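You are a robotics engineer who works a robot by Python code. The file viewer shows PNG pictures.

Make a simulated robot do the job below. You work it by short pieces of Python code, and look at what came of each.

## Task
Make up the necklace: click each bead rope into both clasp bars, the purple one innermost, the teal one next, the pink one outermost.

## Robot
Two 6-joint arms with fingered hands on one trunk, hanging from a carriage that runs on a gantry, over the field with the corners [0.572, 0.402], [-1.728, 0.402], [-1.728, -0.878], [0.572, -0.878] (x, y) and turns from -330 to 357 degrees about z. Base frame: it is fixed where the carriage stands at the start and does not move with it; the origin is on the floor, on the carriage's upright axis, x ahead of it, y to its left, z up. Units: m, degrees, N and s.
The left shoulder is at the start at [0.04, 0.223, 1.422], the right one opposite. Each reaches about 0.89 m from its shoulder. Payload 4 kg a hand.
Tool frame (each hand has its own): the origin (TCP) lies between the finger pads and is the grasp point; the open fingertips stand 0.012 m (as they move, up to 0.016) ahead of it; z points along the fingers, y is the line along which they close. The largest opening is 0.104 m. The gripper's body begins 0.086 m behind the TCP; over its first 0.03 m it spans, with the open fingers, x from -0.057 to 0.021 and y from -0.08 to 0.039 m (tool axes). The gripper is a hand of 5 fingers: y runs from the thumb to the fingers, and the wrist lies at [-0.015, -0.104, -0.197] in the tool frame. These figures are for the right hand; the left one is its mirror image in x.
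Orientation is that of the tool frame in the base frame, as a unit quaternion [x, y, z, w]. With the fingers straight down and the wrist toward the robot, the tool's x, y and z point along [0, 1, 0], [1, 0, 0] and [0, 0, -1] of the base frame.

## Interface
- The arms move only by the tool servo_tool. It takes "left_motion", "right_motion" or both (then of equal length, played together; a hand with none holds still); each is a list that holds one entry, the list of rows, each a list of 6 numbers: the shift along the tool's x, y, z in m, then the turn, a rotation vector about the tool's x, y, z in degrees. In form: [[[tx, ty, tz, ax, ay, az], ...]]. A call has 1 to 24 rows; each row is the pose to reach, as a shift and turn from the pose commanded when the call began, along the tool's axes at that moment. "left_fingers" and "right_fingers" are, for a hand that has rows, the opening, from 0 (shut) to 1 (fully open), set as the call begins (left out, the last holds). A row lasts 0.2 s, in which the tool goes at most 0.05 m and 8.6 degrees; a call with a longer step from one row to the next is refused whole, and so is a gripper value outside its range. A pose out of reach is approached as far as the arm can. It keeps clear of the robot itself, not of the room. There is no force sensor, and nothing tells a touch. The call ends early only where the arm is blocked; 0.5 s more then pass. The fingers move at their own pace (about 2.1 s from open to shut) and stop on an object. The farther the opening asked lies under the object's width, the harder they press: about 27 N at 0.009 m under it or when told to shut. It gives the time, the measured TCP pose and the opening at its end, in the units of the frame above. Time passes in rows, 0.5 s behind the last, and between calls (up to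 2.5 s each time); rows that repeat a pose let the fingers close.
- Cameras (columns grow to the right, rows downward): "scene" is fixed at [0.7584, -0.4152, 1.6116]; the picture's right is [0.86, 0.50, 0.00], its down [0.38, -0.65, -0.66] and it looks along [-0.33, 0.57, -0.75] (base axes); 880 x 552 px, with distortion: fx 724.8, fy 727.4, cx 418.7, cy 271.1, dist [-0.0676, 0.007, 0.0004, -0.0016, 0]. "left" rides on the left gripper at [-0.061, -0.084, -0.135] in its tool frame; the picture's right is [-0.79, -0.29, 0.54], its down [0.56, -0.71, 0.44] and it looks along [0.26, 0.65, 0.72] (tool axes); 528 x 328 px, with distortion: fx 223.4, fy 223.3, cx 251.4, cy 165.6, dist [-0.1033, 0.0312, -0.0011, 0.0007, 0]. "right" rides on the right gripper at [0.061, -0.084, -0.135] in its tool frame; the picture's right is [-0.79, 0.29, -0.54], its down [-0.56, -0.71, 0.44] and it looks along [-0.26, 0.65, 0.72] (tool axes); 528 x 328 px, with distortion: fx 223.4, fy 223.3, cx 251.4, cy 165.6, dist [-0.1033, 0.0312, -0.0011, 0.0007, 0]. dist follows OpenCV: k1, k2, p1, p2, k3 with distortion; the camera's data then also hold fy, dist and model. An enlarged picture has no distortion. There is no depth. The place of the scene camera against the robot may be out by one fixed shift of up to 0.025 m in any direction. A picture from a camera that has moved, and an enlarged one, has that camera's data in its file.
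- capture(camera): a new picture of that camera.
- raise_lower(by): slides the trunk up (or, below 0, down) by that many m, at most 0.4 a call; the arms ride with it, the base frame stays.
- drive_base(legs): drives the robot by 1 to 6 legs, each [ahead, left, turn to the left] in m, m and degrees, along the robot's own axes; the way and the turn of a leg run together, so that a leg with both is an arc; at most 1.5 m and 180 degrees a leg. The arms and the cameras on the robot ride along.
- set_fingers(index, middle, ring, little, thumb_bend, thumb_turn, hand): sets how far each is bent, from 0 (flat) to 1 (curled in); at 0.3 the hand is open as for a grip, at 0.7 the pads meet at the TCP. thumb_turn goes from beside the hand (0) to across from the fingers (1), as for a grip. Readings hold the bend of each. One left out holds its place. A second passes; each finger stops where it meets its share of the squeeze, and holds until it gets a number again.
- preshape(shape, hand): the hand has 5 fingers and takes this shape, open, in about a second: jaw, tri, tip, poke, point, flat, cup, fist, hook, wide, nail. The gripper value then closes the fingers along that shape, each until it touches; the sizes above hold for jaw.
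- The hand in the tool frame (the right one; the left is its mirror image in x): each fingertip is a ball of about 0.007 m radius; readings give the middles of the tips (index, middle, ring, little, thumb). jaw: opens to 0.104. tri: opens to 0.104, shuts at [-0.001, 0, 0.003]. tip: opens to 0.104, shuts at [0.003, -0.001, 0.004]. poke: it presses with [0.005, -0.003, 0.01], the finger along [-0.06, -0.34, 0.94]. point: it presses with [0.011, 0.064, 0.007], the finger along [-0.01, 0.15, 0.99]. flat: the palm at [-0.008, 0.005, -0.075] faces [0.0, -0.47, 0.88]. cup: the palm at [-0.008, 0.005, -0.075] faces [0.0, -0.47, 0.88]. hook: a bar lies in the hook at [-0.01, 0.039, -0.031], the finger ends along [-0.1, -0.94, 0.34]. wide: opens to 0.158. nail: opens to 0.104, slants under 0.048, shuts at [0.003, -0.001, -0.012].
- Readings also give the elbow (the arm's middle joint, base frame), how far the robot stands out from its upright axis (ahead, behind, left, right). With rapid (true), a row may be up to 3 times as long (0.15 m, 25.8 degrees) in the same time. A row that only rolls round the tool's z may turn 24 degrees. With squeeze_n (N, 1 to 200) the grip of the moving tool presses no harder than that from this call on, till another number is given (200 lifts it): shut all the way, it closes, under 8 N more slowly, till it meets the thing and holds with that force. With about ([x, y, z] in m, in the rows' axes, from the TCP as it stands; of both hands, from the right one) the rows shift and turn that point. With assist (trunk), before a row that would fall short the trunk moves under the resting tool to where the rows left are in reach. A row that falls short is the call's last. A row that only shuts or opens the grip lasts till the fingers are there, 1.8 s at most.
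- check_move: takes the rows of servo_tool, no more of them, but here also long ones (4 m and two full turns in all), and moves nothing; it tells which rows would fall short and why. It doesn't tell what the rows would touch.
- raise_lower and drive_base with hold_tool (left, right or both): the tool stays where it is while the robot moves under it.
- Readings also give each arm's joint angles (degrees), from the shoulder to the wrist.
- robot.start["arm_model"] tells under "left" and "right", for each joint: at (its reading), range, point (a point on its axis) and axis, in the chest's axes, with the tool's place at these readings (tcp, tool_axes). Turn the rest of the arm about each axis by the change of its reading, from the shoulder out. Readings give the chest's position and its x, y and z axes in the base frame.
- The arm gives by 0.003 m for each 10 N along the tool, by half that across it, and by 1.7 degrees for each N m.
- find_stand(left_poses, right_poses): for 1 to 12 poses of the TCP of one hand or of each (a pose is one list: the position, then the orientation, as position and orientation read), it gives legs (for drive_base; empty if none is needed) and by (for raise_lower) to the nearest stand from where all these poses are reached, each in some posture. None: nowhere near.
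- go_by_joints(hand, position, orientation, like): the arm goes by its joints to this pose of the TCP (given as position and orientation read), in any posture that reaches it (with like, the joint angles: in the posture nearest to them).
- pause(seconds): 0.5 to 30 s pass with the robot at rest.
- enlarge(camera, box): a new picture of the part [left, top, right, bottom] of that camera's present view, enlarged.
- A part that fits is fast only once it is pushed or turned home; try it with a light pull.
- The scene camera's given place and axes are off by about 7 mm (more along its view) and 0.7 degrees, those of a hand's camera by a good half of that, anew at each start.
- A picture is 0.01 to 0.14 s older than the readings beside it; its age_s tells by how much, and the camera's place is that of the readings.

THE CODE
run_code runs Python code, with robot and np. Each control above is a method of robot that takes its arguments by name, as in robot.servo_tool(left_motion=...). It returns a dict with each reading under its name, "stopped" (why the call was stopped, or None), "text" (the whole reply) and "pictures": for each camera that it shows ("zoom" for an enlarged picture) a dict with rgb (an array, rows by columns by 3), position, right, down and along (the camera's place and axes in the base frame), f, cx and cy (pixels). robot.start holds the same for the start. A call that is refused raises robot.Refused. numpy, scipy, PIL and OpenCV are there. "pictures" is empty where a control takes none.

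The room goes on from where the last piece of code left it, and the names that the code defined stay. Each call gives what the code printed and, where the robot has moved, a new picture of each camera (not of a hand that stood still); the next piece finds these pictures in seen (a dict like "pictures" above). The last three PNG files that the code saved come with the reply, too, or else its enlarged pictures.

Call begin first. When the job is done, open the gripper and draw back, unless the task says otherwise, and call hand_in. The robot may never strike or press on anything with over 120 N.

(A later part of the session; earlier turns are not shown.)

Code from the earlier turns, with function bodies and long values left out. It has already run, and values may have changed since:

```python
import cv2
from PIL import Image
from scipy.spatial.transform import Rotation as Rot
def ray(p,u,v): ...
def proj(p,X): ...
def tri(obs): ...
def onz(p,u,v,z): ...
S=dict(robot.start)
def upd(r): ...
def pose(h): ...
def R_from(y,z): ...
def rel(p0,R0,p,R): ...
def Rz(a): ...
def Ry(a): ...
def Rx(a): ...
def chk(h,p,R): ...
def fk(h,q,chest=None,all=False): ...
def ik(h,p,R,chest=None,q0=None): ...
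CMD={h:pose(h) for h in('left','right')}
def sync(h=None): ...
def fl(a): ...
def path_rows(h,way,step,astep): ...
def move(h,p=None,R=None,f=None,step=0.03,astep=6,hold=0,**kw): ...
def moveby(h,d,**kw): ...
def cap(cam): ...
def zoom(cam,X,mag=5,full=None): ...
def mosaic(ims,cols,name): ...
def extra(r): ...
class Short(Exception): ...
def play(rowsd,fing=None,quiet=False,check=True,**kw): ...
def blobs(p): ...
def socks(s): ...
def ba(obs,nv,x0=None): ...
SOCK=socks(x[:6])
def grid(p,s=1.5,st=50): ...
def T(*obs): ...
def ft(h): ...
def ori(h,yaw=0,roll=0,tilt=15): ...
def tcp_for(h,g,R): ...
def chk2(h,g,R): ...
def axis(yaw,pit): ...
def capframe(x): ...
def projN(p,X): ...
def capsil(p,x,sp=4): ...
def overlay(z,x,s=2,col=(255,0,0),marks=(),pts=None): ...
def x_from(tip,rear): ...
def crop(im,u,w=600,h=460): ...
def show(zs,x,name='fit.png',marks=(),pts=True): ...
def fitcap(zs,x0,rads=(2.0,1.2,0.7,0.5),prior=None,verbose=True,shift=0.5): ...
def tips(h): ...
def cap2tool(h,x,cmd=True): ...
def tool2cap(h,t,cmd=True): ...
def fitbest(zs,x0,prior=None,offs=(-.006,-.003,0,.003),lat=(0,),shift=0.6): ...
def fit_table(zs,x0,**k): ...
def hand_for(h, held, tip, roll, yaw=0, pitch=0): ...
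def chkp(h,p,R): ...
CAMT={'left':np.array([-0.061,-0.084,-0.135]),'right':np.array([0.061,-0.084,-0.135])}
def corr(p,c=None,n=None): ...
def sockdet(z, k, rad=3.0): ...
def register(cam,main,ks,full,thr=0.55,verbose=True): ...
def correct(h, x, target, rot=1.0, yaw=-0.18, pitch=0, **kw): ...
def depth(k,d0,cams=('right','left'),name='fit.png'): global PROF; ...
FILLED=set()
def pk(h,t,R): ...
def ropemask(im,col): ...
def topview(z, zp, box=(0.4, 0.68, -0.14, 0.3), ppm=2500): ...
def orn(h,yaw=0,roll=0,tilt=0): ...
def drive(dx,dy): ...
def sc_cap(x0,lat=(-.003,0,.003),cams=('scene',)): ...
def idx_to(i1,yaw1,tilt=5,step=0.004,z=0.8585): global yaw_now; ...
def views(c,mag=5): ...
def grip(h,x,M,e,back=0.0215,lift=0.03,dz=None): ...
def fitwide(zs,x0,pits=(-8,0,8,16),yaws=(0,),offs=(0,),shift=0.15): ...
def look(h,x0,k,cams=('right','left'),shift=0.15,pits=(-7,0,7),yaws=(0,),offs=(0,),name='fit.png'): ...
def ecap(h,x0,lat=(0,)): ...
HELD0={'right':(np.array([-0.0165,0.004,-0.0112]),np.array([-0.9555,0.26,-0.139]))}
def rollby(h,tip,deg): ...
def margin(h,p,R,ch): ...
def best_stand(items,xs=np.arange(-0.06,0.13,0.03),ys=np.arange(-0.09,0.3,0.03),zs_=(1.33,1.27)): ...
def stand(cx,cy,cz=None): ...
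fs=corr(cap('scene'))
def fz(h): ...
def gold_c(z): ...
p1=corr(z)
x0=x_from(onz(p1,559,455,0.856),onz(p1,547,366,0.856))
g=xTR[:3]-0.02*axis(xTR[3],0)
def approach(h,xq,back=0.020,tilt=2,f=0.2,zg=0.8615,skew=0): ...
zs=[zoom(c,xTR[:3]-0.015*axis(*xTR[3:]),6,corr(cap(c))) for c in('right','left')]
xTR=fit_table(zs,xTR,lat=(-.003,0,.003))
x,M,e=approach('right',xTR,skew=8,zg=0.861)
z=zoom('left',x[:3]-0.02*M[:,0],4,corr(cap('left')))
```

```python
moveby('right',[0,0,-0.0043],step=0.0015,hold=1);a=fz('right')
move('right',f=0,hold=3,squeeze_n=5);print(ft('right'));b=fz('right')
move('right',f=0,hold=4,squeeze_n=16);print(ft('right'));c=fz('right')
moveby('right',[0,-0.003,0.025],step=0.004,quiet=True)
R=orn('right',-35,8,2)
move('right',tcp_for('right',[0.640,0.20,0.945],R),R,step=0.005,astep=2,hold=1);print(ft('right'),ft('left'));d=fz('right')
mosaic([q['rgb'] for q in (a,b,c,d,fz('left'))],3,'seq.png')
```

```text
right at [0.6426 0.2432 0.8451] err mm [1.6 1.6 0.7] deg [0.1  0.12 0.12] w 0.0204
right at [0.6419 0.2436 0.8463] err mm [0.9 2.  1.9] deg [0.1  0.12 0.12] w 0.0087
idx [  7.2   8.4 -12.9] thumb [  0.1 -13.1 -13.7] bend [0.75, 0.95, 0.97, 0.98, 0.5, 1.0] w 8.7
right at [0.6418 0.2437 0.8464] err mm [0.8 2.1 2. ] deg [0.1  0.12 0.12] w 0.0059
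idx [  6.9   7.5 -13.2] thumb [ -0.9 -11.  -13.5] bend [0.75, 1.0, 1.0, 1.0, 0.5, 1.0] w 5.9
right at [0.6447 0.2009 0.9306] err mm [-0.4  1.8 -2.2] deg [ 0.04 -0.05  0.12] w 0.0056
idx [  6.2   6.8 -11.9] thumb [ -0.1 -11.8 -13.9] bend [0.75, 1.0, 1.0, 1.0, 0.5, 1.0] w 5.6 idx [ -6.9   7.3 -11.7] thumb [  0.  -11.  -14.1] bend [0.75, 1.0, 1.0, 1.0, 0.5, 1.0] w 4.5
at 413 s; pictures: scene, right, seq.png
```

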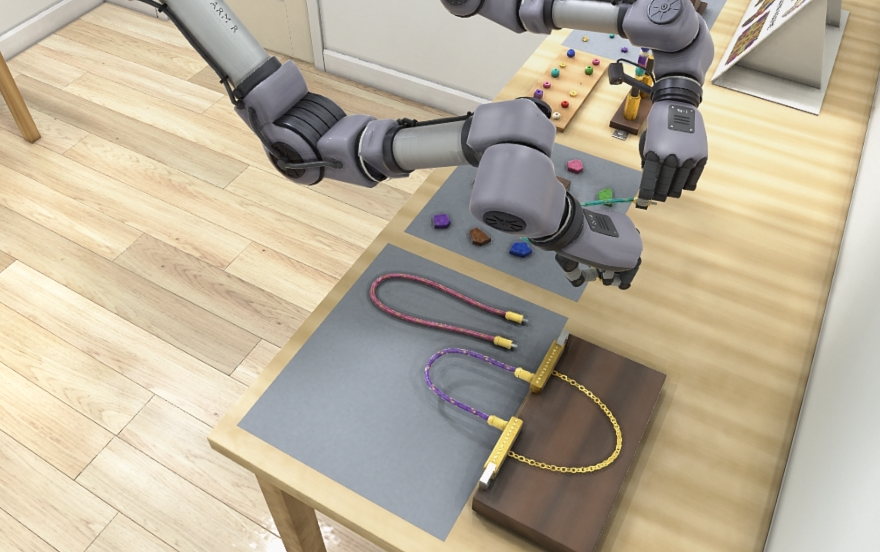

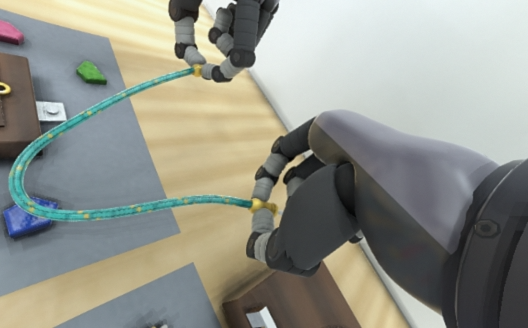

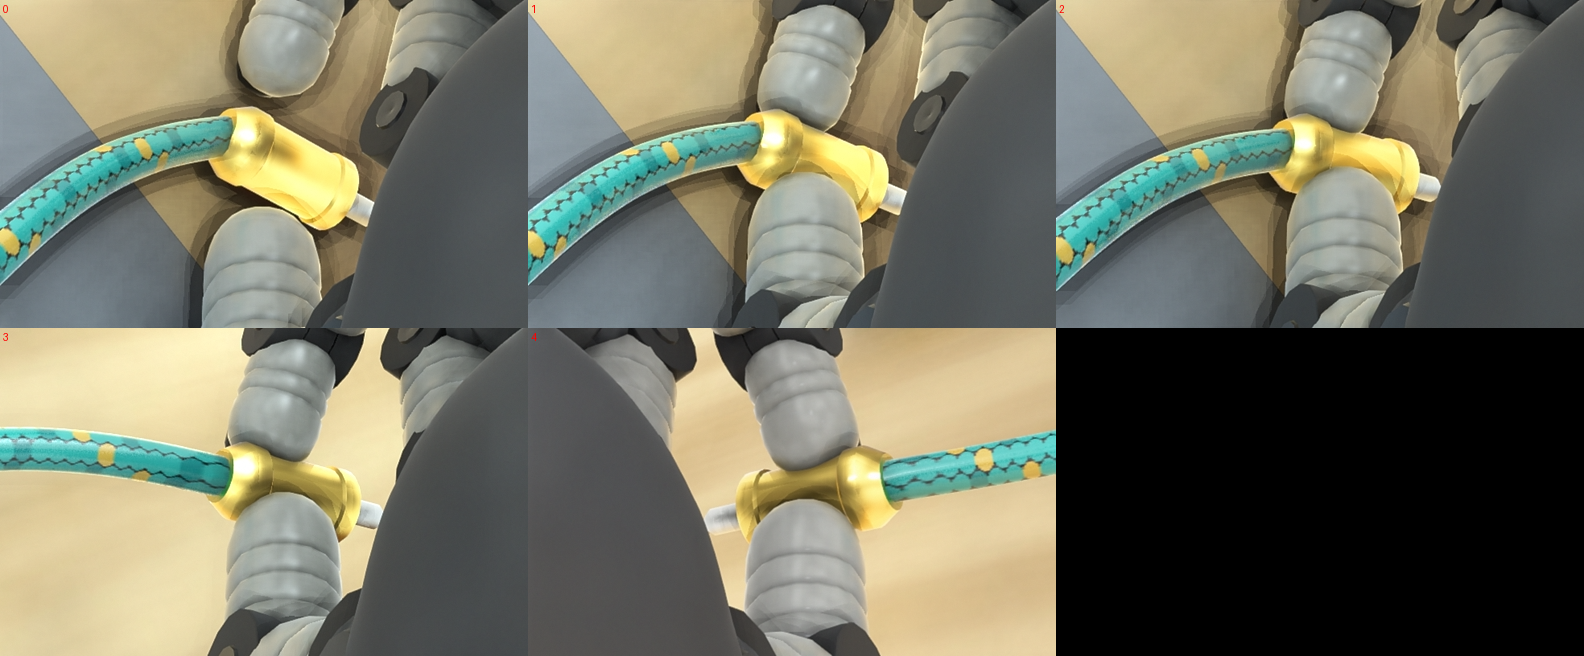

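```python
def move2(tg,step=0.005,astep=2,hold=1,**kw):
    n=1
    for h,(p,R) in tg.items():
        n=max(n,len(path_rows(h,[(p,R)],step,astep)))
    rows={}
    for h,(p,R) in tg.items():
        p0,R0=CMD[h];rv=(R0.inv()*R).as_rotvec()
        rows[h]=[(p0+(np.array(p)-p0)*i/n,R0*Rot.from_rotvec(rv*i/n)) for i in range(1,n+1)];rows[h]+=[rows[h][-1]]*hold
    return play(rows,**kw)
def gp(h,g,yaw,roll,tilt):
    R=orn(h,yaw,roll,tilt);return tcp_for(h,g,R),R
move2({'right':gp('right',[0.635,0.195,0.975],-20,15,4),'left':gp('left',[0.645,0.340,0.975],8,22,4)})
za=zoom('scene',[0.56,0.27,0.95],3.5,fs);zb=cap('right');zc=cap('left')
r=upd(robot.drive_base(legs=[[0,-0.24,0]]));print(extra(r),S['chest position']);sync()
print(ft('right'),ft('left'),tips('right'),tips('left'))
mosaic([fz('right')['rgb'],fz('left')['rgb']],2,'seq.png')
```

```text
right at [0.6414 0.1989 0.9626] err mm [ 0.4  2.2 -0.8] deg [ 0.39 -0.11  0.24] w 0.0056
left at [0.6497 0.3364 0.9639] err mm [-1.1  0.7  0. ] deg [-0.09  0.02  0.02] w 0.0045
[] [-0.0167, 0.1391, 1.2797]
idx [  6.2   6.8 -11.9] thumb [  1.8 -10.7 -14. ] bend [0.75, 1.0, 1.0, 1.0, 0.51, 1.0] w 5.4 idx [ -6.9   7.3 -11.7] thumb [  0.  -11.  -14.1] bend [0.75, 1.0, 1.0, 1.0, 0.5, 1.0] w 4.5 (array([ 0.6353, -0.0361,  0.9762]), array([ 0.629 , -0.0529,  0.9735])) (array([0.6451, 0.0919, 0.9784]), array([0.6445, 0.111 , 0.9735]))
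at 418 s; pictures: scene, right, left, seq.png
```

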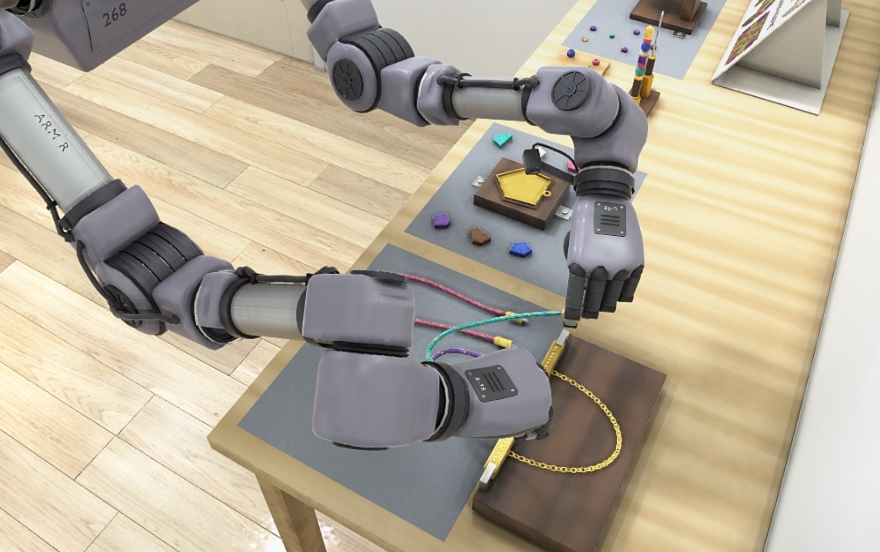

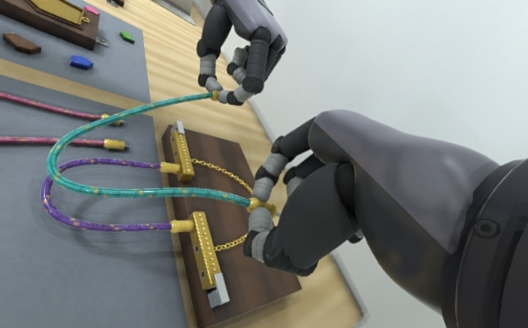

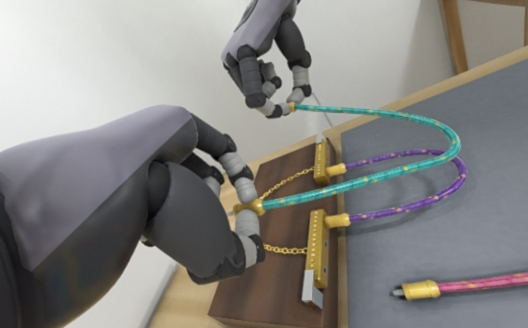

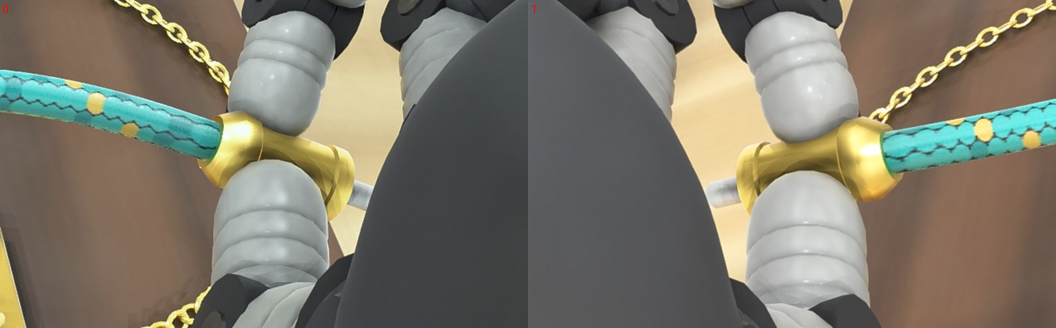

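```python
import inspect
for h in ('left','right'): print(h,ft(h),CMD[h][0],pose(h)[0])
a=cap('scene');b=cap('left');c=cap('right')
Image.fromarray(a['rgb']).save('s.png')
mosaic([cv2.resize(b['rgb'],None,fx=1.8,fy=1.8),cv2.resize(c['rgb'],None,fx=1.8,fy=1.8)],2,'h.png')
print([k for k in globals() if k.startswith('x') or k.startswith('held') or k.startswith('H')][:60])
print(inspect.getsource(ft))
```

```text
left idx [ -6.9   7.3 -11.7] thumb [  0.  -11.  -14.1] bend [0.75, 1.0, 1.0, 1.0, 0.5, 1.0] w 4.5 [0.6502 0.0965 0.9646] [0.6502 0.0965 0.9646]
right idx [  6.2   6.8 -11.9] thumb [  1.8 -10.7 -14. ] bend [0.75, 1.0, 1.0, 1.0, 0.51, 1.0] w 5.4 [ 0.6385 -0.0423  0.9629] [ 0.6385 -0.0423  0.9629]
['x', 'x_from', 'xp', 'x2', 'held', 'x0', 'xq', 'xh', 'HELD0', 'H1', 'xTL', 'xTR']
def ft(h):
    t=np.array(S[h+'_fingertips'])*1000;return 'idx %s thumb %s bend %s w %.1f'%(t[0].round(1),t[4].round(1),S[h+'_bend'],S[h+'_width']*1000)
at 418 s; pictures: s.png, h.png
```

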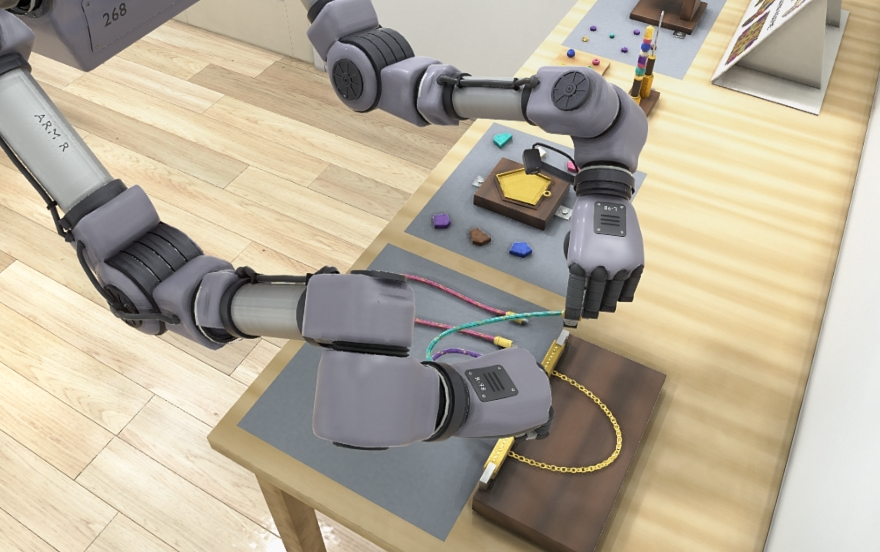

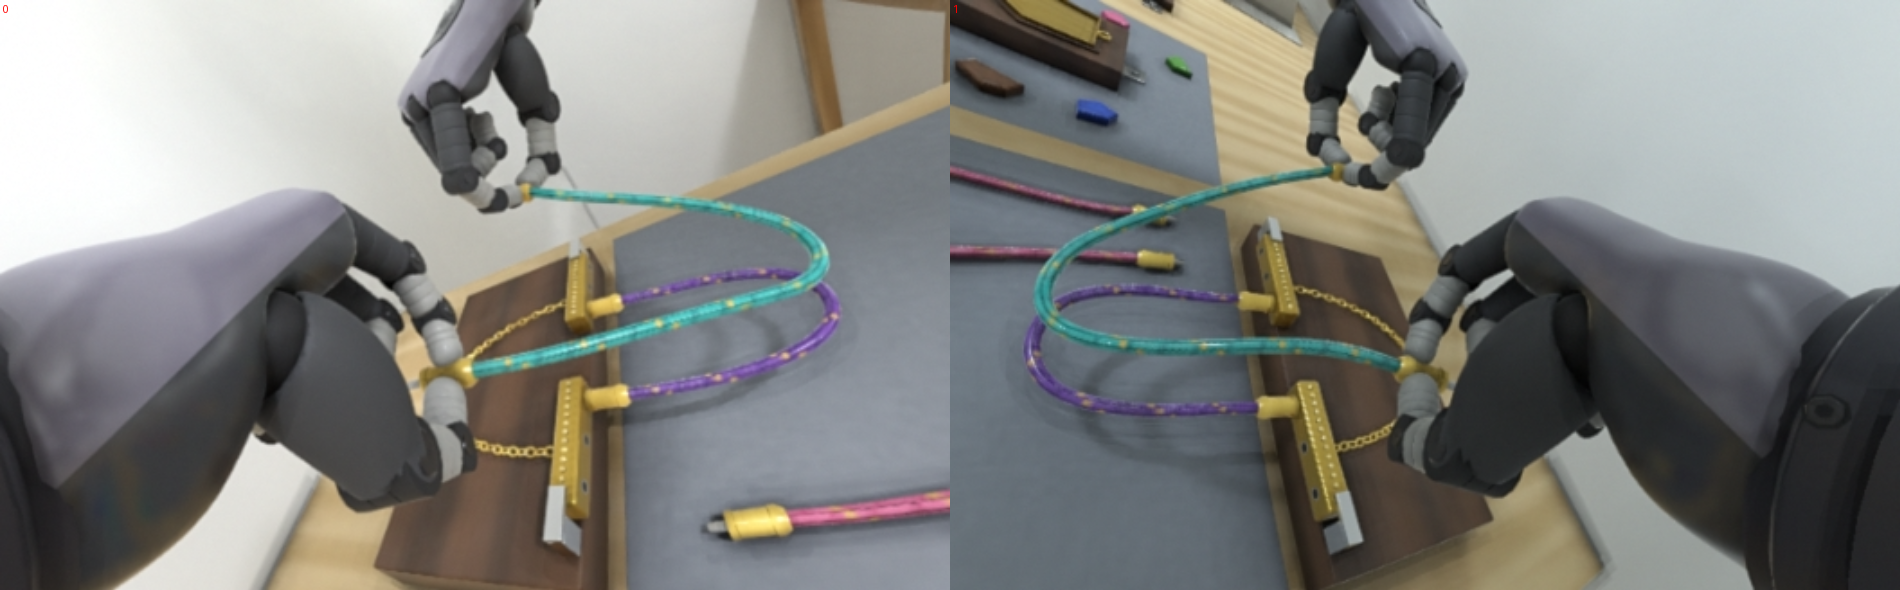

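```python
print(HELD0)
Hs={}
for h in ('right','left'):
    o='left' if h=='right' else 'right'
    sgn=1 if h=='right' else -1
    t=(np.array([-0.0145*sgn,0.005,-0.0135]),np.array([-0.93*sgn,0.35,-0.12]))
    t=(t[0],t[1]/np.linalg.norm(t[1]))
    x0=tool2cap(h,t,False);print(h,x0[:3],np.degrees(x0[3:]))
    c0=x0[:3]-0.012*axis(*x0[3:])
    zs=[zoom(c,c0,6,corr(cap(c))) for c in (h,o)]
    x=fitwide(zs,x0,(-7,0,7),(-6,0,6),(-.002,0),0.15)
    show(zs,x,h+'.png')
    Hs[h]=cap2tool(h,x,False);print(Hs[h])
```

```text
{'right': (array([-0.0165,  0.004 , -0.0112]), array([-0.9555,  0.26  , -0.139 ])), 'left': (array([ 0.0165,  0.004 , -0.0112]), array([ 0.9555,  0.26  , -0.139 ]))}
right [ 0.6511 -0.0496  0.9772] [-16.4043  12.0653]
tip [ 0.6516 -0.0501  0.9735] yaw -22.7 pitch 4.3 n [90, 39] med mm 0.07 dr -0.21 shift [[-0.09, 0.02], [-0.08, -0.04]]
(array([-0.0152,  0.0038, -0.0099]), array([-0.9758,  0.2177, -0.0175]))
left [0.6638 0.1026 0.9785] [ 5.7932 12.4422]
tip [0.6616 0.1032 0.9753] yaw 9.8 pitch 10.5 n [83, 43] med mm 0.07 dr -0.21 shift [[-0.0, -0.02], [-0.02, -0.01]]
(array([ 0.0128,  0.0025, -0.0109]), array([ 0.9537,  0.2782, -0.1144]))
at 418 s; pictures: right.png, left.png
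```

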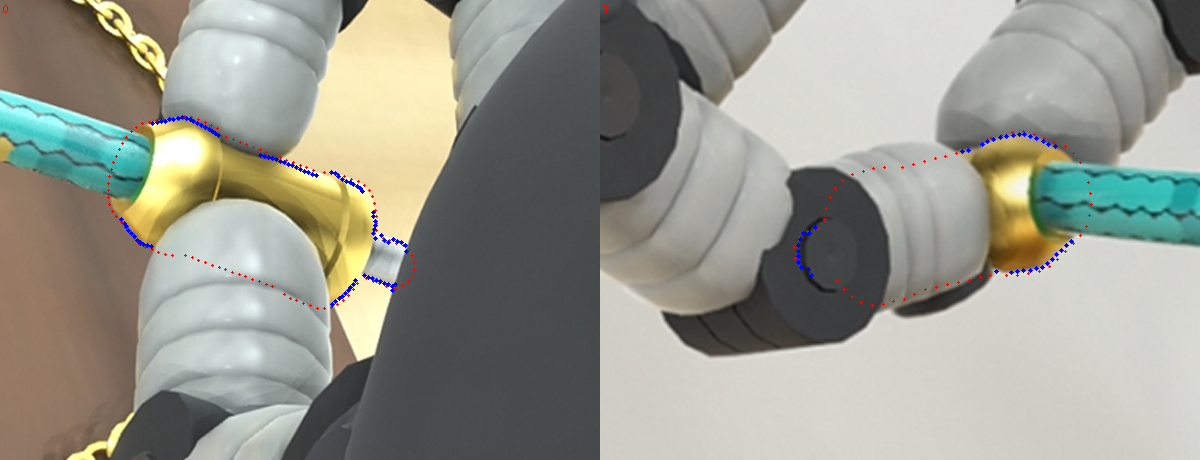

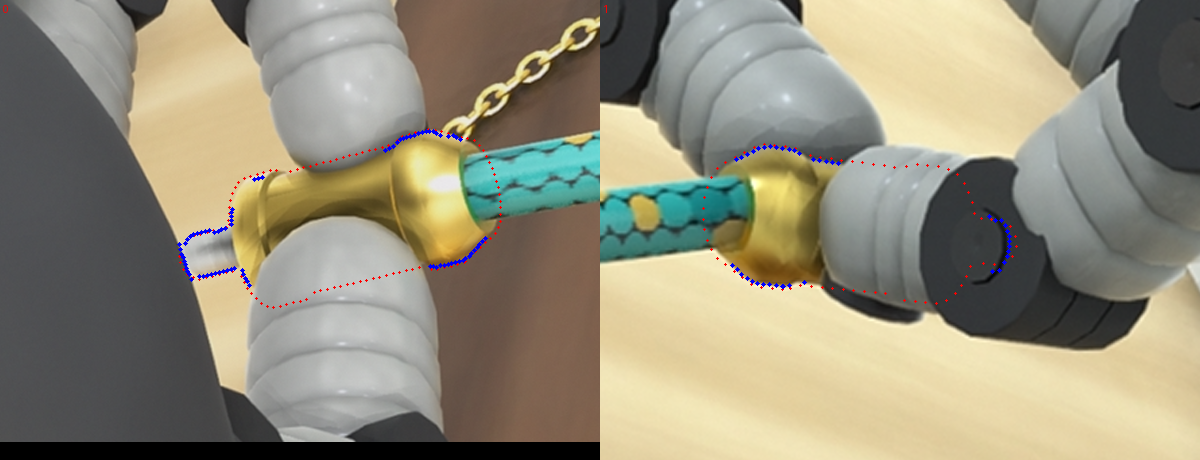

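```python
HR=Hs['right'];HL=Hs['left']
HR=(HR[0],(HR[1]+np.array([-0.9555,0.26,-0.139]))/np.linalg.norm(HR[1]+np.array([-0.9555,0.26,-0.139])))
pR,RRi=hand_for('right',HR,SOCK[4]+[-0.02,0,0],33)
pR2,_=hand_for('right',HR,SOCK[4]+[0.008,0,0],33)
RLv=orn('left',0,35,10);pLv=tcp_for('left',np.array([0.664,0.119,0.941]),RLv)
camL=pLv+RLv.apply(CAMT['left']);d=camL-SOCK[4];print('camL',camL,'elev',np.degrees(np.arctan2(d[2],np.hypot(d[0],d[1]))))
pL,RLi=hand_for('left',HL,SOCK[1]+[-0.02,0,0],33)
pL2,_=hand_for('left',HL,SOCK[1]+[0.008,0,0],33)
items=[('right',pR,RRi),('right',pR2,RRi),('left',pLv,RLv),('right',)+CMD['right'],('left',)+CMD['left']]
print(best_stand(items,xs=np.arange(0,0.13,0.02),ys=np.arange(-0.03,0.15,0.03),zs_=(1.28,)))
print(best_stand(items+[('left',pL,RLi),('left',pL2,RLi)],xs=np.arange(0,0.13,0.02),ys=np.arange(-0.03,0.15,0.03),zs_=(1.28,)))
print(S['chest position'])
```

```text
camL [0.5686 0.235  0.9911] elev 20.42415594747187
[(np.float64(9.6), np.float64(0.02), np.float64(0.06), 1.28), (np.float64(8.1), np.float64(0.04), np.float64(0.06), 1.28), (np.float64(7.8), np.float64(0.0), np.float64(0.03), 1.28), (np.float64(6.9), np.float64(0.0), np.float64(0.06), 1.28), (np.float64(6.7), np.float64(0.06), np.float64(0.06), 1.28)]
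[(np.float64(9.6), np.float64(0.02), np.float64(0.06), 1.28), (np.float64(8.1), np.float64(0.04), np.float64(0.06), 1.28), (np.float64(6.7), np.float64(0.06), np.float64(0.06), 1.28), (np.float64(6.6), np.float64(0.02), np.float64(0.03), 1.28), (np.float64(5.9), np.float64(0.0), np.float64(0.06), 1.28)]
[-0.0167, 0.1391, 1.2797]
at 418 s; pictures: none, as the robot has not moved
```

```python
stand(0.03,0.06)
for h in ('right','left'): print(ft(h))
pA,RA=hand_for('right',HR,SOCK[4]+[-0.015,-0.004,0.055],33,yaw=-8)
move2({'right':(pA,RA),'left':(pLv+[-0.01,0,0.015],RLv)},step=0.005,astep=2)
for h in ('right','left'): print(ft(h))
```

```text
[] [0.0284, 0.0622, 1.2811] [31.3, -5.9, 0.0, 94.1, 35.3, -89.4, -42.7] [35.7, -7.8, 0.0, 84.1, 45.3, -88.1, -51.3] {'left': array([-0.7,  0.4, -1. ]), 'right': array([0.1, 2. , 0.4])}
idx [  6.2   6.8 -11.9] thumb [  1.2 -10.8 -14.5] bend [0.75, 1.0, 1.0, 1.0, 0.51, 1.0] w 5.4
idx [ -6.9   7.3 -11.7] thumb [  0.  -11.  -14.1] bend [0.75, 1.0, 1.0, 1.0, 0.51, 1.0] w 4.2
right at [ 0.5957 -0.035   0.9346] err mm [ 0.6  0.1 -0.3] deg [0.08 0.19 0.06] w 0.0054
left at [0.6601 0.1138 0.9472] err mm [-0.3  1.8  0.4] deg [ 0.08 -0.17  0.2 ] w 0.0042
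idx [  6.2   6.8 -11.9] thumb [  1.2 -10.8 -14.5] bend [0.75, 1.0, 1.0, 1.0, 0.51, 1.0] w 5.4
idx [ -6.9   7.3 -11.7] thumb [  0.  -11.  -14.1] bend [0.75, 1.0, 1.0, 1.0, 0.51, 1.0] w 4.2
at 424 s; pictures: scene, right, left
```

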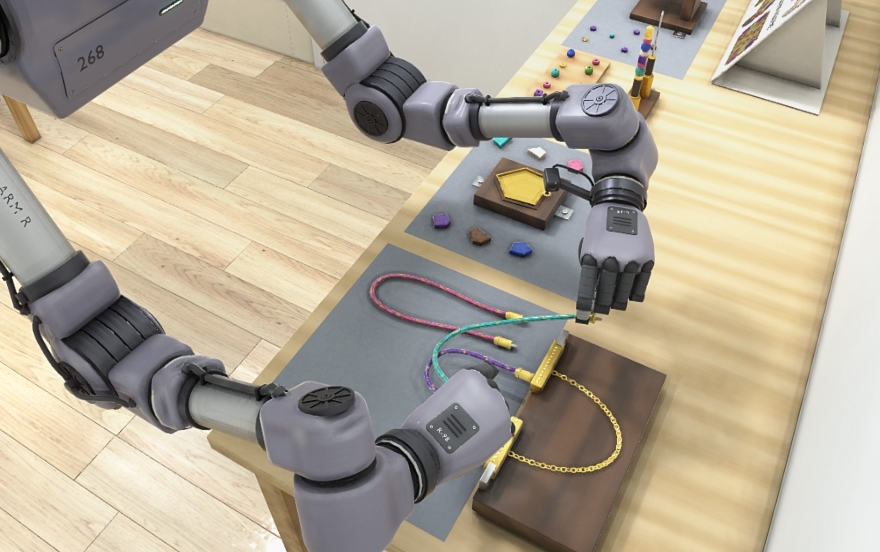

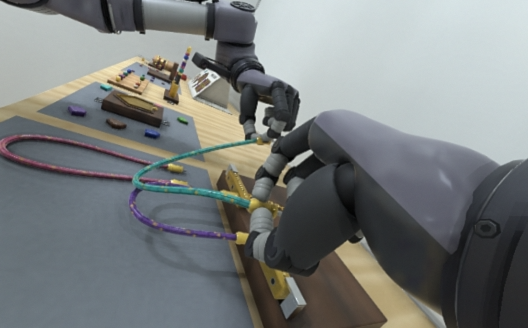

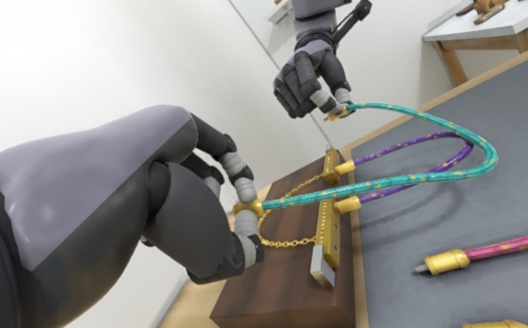

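```python
x0=tool2cap('right',HR,False)
x,zs=look('right',x0,4,pits=(-7,0,7),yaws=(-5,0,5))
HR=cap2tool('right',x,False);print(HR)
```

```text
right sockets [(0, 0.8), (1, 0.81), (5, 1.0)] shift mm [0.5 0.1 0.5] deg [ 0.05 -0.01 -0.05] res [ 0.3 -0.1  0.2 -0.1 -0.2  0.1]
left sockets [(0, 0.85), (1, 0.8)] shift mm [ 0.3  0.7 -0.7] deg [ 0.01 -0.01 -0.  ] res [-0.   0.   0.   0.1]
tip [ 0.6113 -0.0433  0.9427] yaw -8.5 pitch 1.3 n [79, 83] med mm 0.06 dr -0.16 shift [[0.07, -0.03], [0.07, 0.02]]
tip - socket mm [-14.4  -5.3  55.5] idx [  6.2   6.8 -11.9] thumb [  1.2 -10.8 -14.5] bend [0.75, 1.0, 1.0, 1.0, 0.51, 1.0] w 5.4
(array([-0.0154,  0.0032, -0.0114]), array([-0.964 ,  0.244 , -0.1053]))
at 424 s; pictures: fit.png
```

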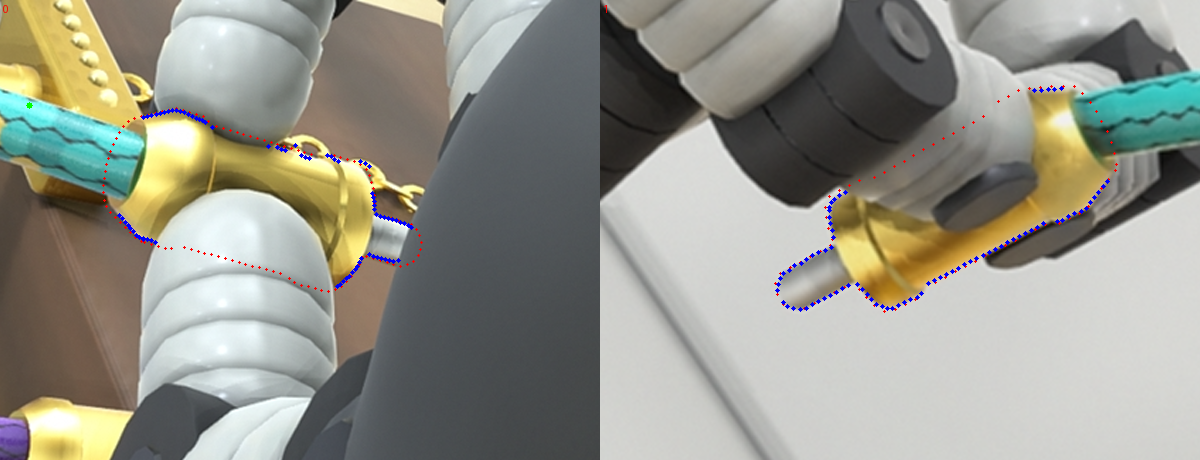

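```python
pA,RA=hand_for('right',HR,SOCK[4]+[-0.012,-0.003,0.018],33,yaw=-2)
move2({'right':(pA,RA),'left':(pLv+[-0.005,0,0.0],RLv)},step=0.005,astep=2)
x0=tool2cap('right',HR,False)
x,zs=look('right',x0,4)
z=zoom('left',SOCK[4]+[-0.02,0,0.01],3,corr(cap('left')));z2=zoom('right',SOCK[4]+[-0.02,0,0.01],3,corr(cap('right')))
mosaic([z['rgb'],z2['rgb']],2,'v.png')
```

```text
right at [ 0.5973 -0.0348  0.8965] err mm [ 0.2 -0.2 -1. ] deg [-0.05  0.21 -0.04] w 0.0054
left at [0.6643 0.1121 0.9304] err mm [-1.1  0.1 -1.4] deg [ 0.07 -0.06  0.16] w 0.0042
right sockets [(0, 0.62), (1, 0.8)] shift mm [ 0.  -0.3 -0.8] deg [-0.02  0.   -0.  ] res [ 0.1 -0.1 -0.1  0.2]
left sockets [(0, 0.85), (1, 0.82)] shift mm [ 0.5  0.3 -0.3] deg [ 0.01 -0.01 -0.  ] res [-0.1 -0.1  0.1  0.2]
tip [ 0.6147 -0.0411  0.9051] yaw -2.3 pitch 1.3 n [68, 82] med mm 0.08 dr -0.09 shift [[-0.15, 0.04], [-0.15, -0.03]]
tip - socket mm [-11.   -3.1  17.9] idx [  6.2   6.8 -11.9] thumb [  1.2 -10.8 -14.5] bend [0.75, 1.0, 1.0, 1.0, 0.51, 1.0] w 5.4
at 429 s; pictures: scene, right, left, fit.png, v.png
```

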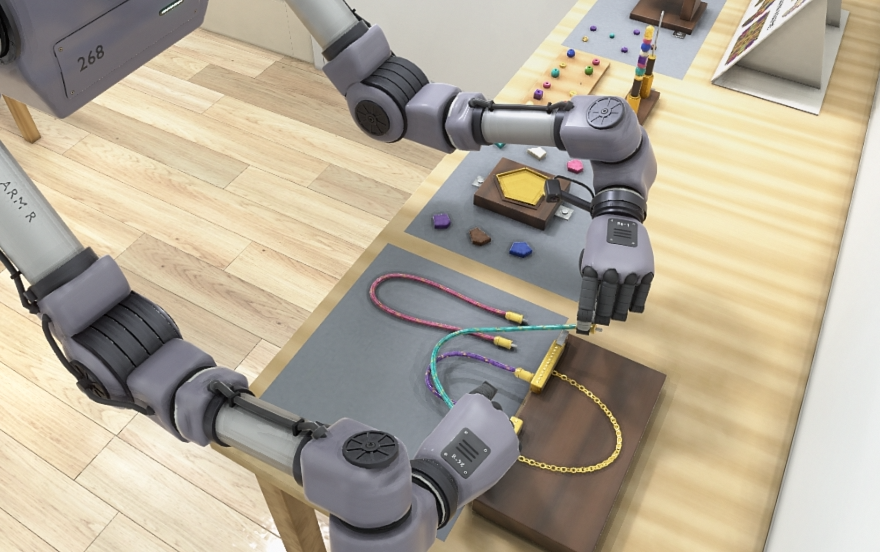

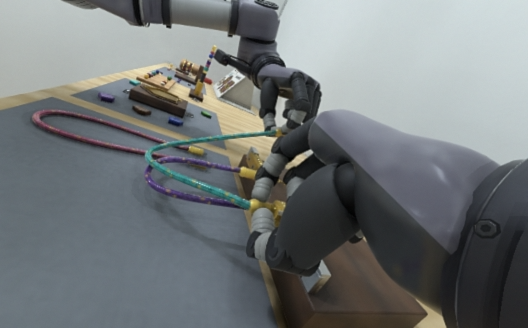

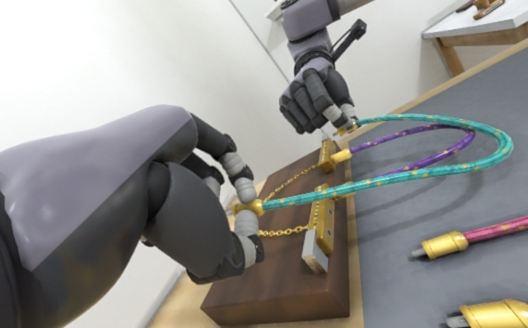

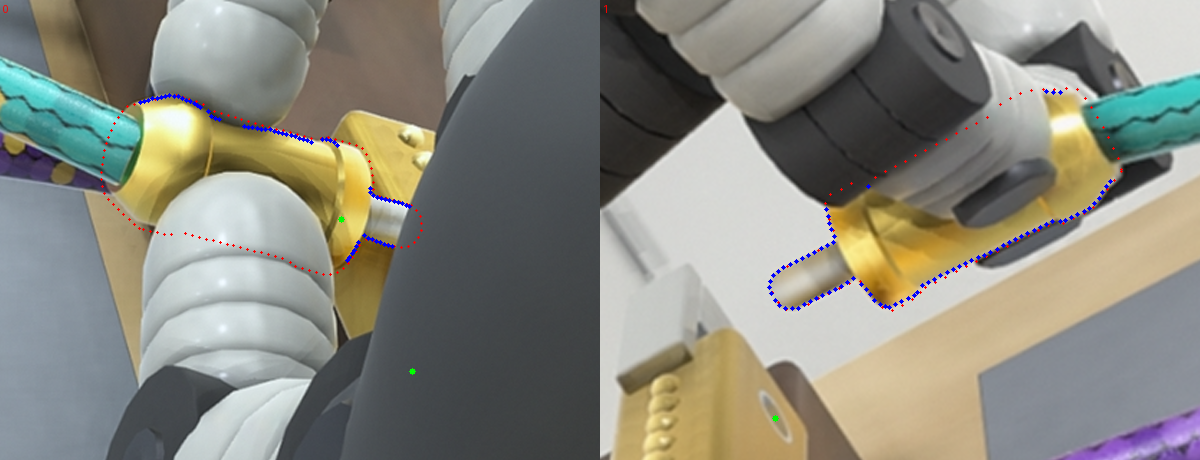

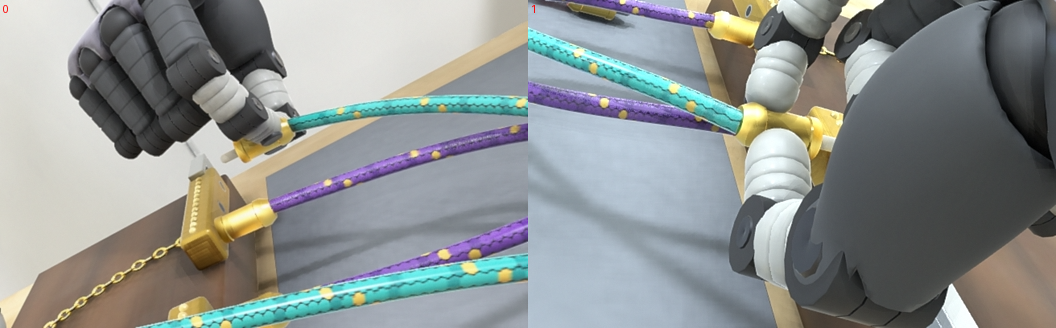

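```python
xe=correct('right',x,SOCK[4]+[-0.008,0,0])
x,zs=look('right',xe,4)
z=zoom('left',SOCK[4]+[-0.02,0,0.01],4,corr(cap('left')));z2=zoom('right',SOCK[4]+[-0.02,0,0.01],4,corr(cap('right')))
mosaic([z['rgb'],z2['rgb']],2,'v.png')
```

```text
right at [ 0.6007 -0.0331  0.8792] err mm [ 1.  -0.9 -0.8] deg [ 0.12 -0.18 -0.09] w 0.0048
right sockets [(0, 0.67), (1, 0.64)] shift mm [-0.   0.1  0.2] deg [ 0.01 -0.   -0.01] res [ 0.3 -0.1 -0.3  0. ]
left sockets [(0, 0.85), (1, 0.81)] shift mm [ 0.5  0.3 -0.3] deg [ 0.01 -0.01 -0.  ] res [-0.1 -0.2  0.1  0.3]
tip [ 0.6198 -0.0351  0.8857] yaw 7.1 pitch -3.9 n [94, 70] med mm 0.16 dr -0.07 shift [[0.19, -0.05], [0.18, 0.04]]
tip - socket mm [-6.   2.9 -1.5] idx [  6.7   8.  -11.9] thumb [ -0.1 -11.3 -14.3] bend [0.75, 1.0, 1.0, 1.0, 0.51, 1.0] w 4.8
at 434 s; pictures: scene, right, fit.png, v.png
```

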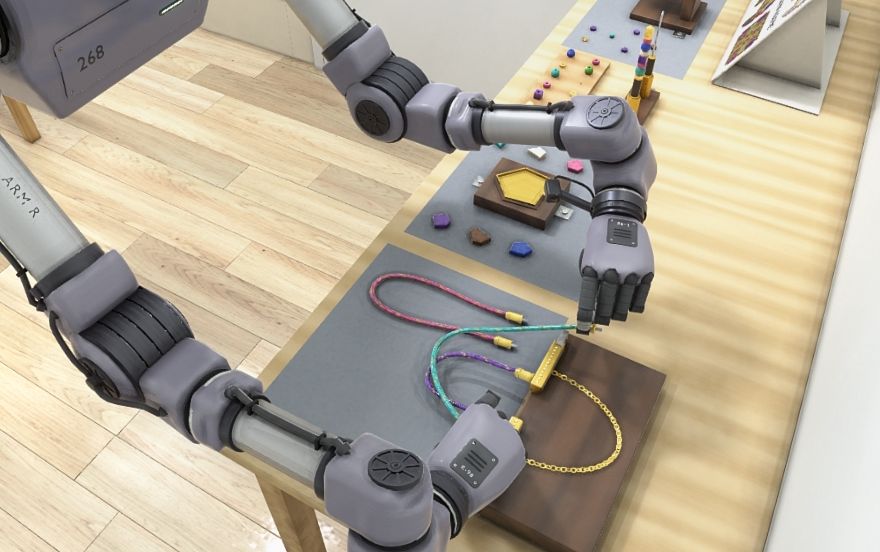

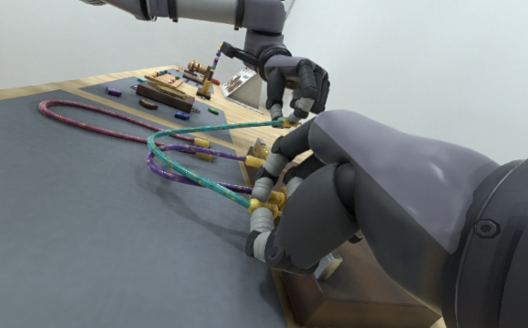

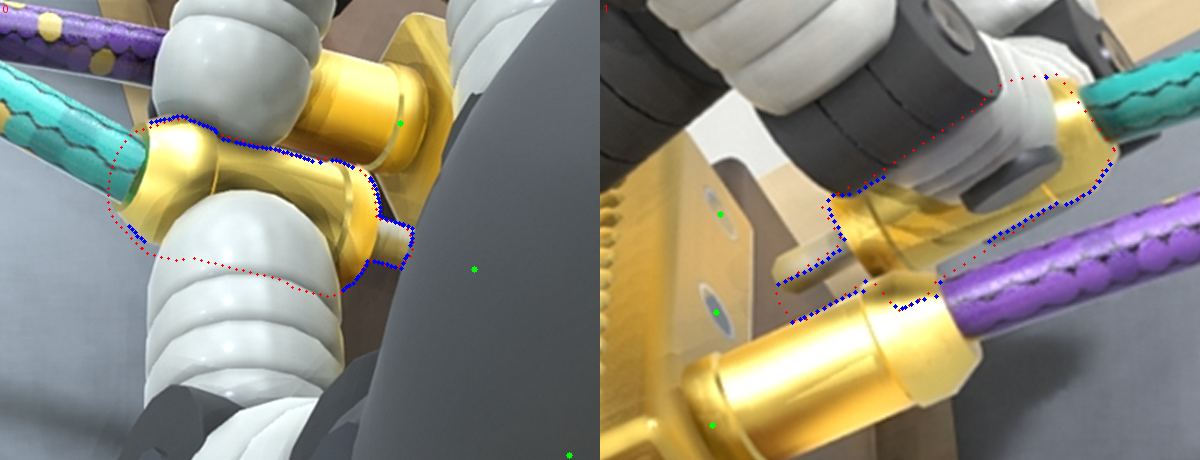

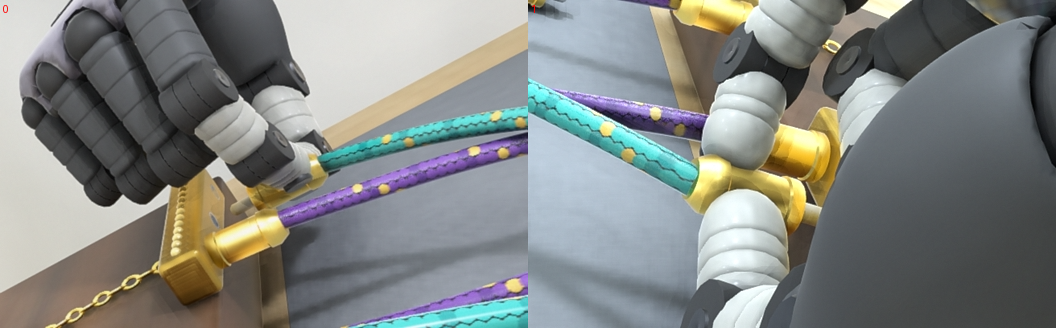

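```python
def nfit(zs,x0,k,rads=(1.0,.7,.5),name='fit.png'):
    x=fitcap(zs,x0,rads=rads,shift=0.15);show(zs,x,name,marks=SOCK);print('tip - socket mm',((x[:3]-SOCK[k])*1000).round(1));return x
x=nfit(zs,xe,4)
```

```text
tip [ 0.6191 -0.0376  0.8874] yaw 1.1 pitch -0.2 n [77, 62] med mm 0.07 dr -0.06 shift [[-0.05, 0.01], [-0.05, -0.0]]
tip - socket mm [-6.6  0.4  0.1]
at 434 s; pictures: fit.png
```

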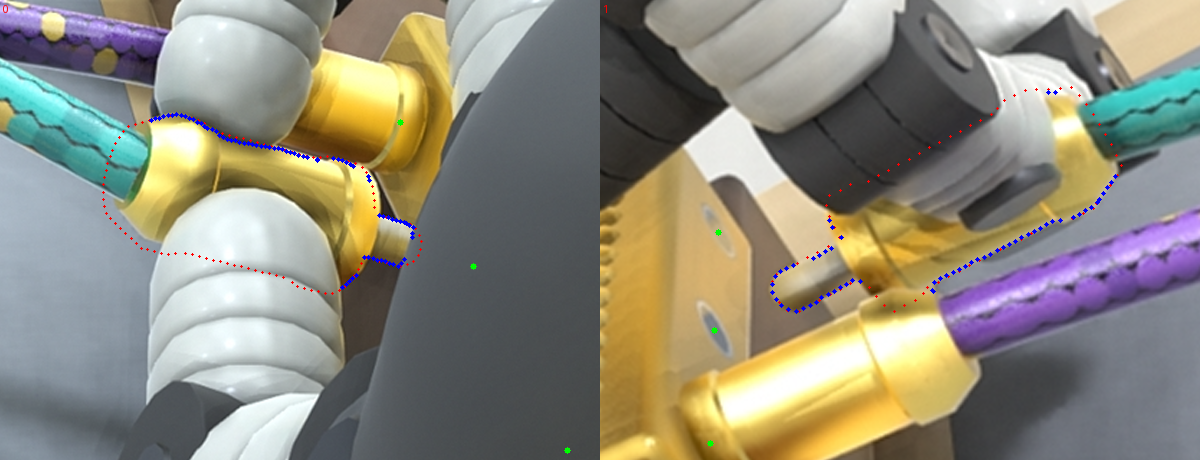

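```python
def nlook(h,x0,k,cams=('right','left'),name='fit.png',rads=(1.2,.8,.5)):
    c0=x0[:3]-0.005*axis(*x0[3:]);zs=[]
    for c in cams:
        f=cap(c);z=zoom(c,c0,6,corr(f))
        if c!='scene': register(c,z,[j for j in range(6) if j not in FILLED],f)
        zs.append(z)
    x=nfit(zs,x0,k,rads,name);print(ft(h));return x,zs
xe=correct('right',x,SOCK[4]+[-0.003,0,0],rot=0.7)
x,zs=nlook('right',xe,4)
```

```text
right at [ 0.604  -0.0337  0.8797] err mm [ 0.5 -1.5 -0.1] deg [ 0.04  0.04 -0.11] w 0.0048
right sockets [(0, 0.67), (1, 0.69)] shift mm [ 0.7 -0.   0.8] deg [ 0.03 -0.   -0.02] res [ 0.3 -0.3 -0.1  0.1]
left sockets [(0, 0.85), (1, 0.81)] shift mm [ 0.5  0.3 -0.3] deg [ 0.01 -0.01 -0.  ] res [-0.2 -0.2  0.1  0.3]
tip [ 0.6217 -0.0385  0.8869] yaw -1.0 pitch -0.9 n [75, 59] med mm 0.06 dr -0.07 shift [[-0.1, 0.03], [-0.1, -0.02]]
tip - socket mm [-4.  -0.4 -0.4]
idx [  6.7   8.  -11.9] thumb [ -0.1 -11.3 -14.3] bend [0.75, 1.0, 1.0, 1.0, 0.52, 1.0] w 4.8
at 436 s; pictures: scene, fit.png
```

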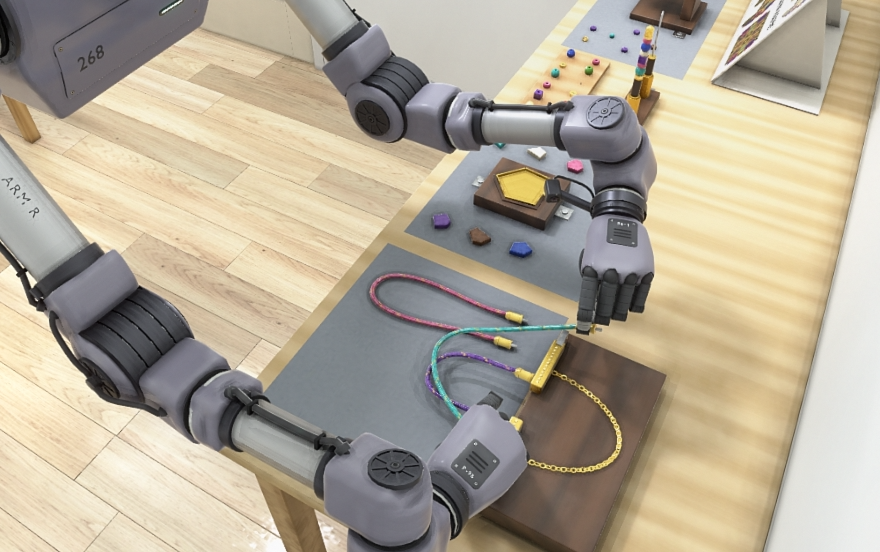

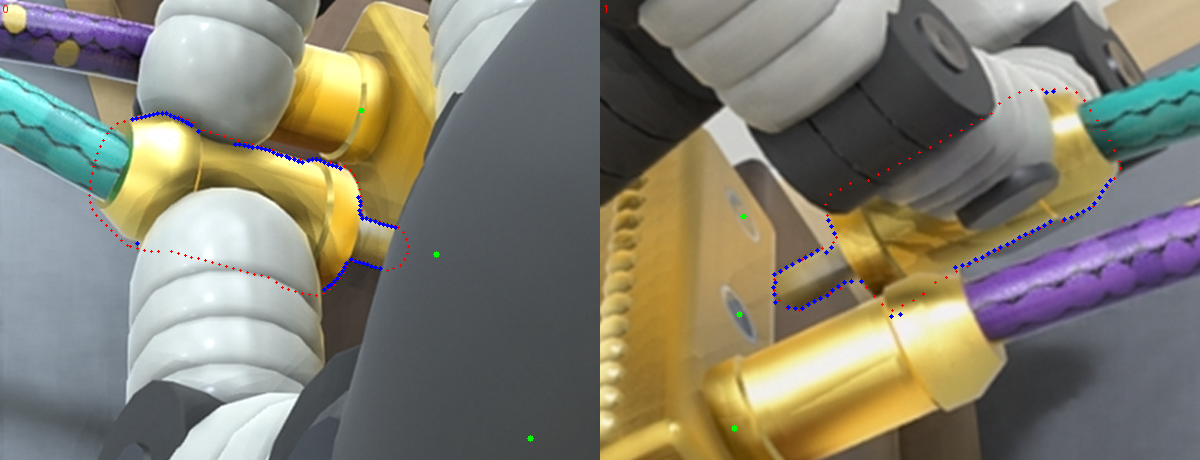

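```python
print(tips('right').round(4))
moveby('right',[0.0075,0.0003,0.0002],step=0.0015,hold=1)
x=depth(4,0.0035)
print(ft('right'))
z=zoom('left',SOCK[4]+[-0.0,0,0.01],4,corr(cap('left')));Image.fromarray(z['rgb']).resize((1056,656)).save('v.png')
```

```text
Traceback (most recent call last):
  File "code114", line 1, in <module>
    print(tips('right').round(4))
          ^^^^^^^^^^^^^^^^^^^
AttributeError: 'tuple' object has no attribute 'round'. Did you mean: 'count'?
at 436 s; pictures: none, as the robot has not moved
```

```python
p,R=pose('right');print((p+R.apply(np.array(S['right_fingertips']))).round(4))
moveby('right',[0.0075,0.0003,0.0002],step=0.0015,hold=1)
x=depth(4,0.0035)
print(ft('right'))
z=zoom('left',SOCK[4]+[-0.0,0,0.01],4,corr(cap('left')));Image.fromarray(z['rgb']).resize((1056,656)).save('v.png')
```

```text
[[ 0.6011 -0.0325  0.8952]
 [ 0.6191 -0.0691  0.9236]
 [ 0.6361 -0.0769  0.9251]
 [ 0.6512 -0.0848  0.925 ]
 [ 0.6027 -0.0508  0.8859]]
right at [ 0.6096 -0.0317  0.8793] err mm [-1.4  0.2 -0.7] deg [ 0.05 -0.13  0.08] w 0.0045
tip [ 0.6278 -0.0378  0.8869] yaw -0.5 pitch -0.1 n [63, 45] med mm 0.07 dr -0.06 shift [[-0.34, -0.03], [-0.1, 0.43]]
depth mm [ 2.   0.3 -0.4]
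idx [  6.7   8.  -11.9] thumb [  0.8 -10.7 -12.4] bend [0.75, 1.0, 1.0, 1.0, 0.52, 1.0] w 4.5
at 439 s; pictures: scene, right, fit.png, v.png
```

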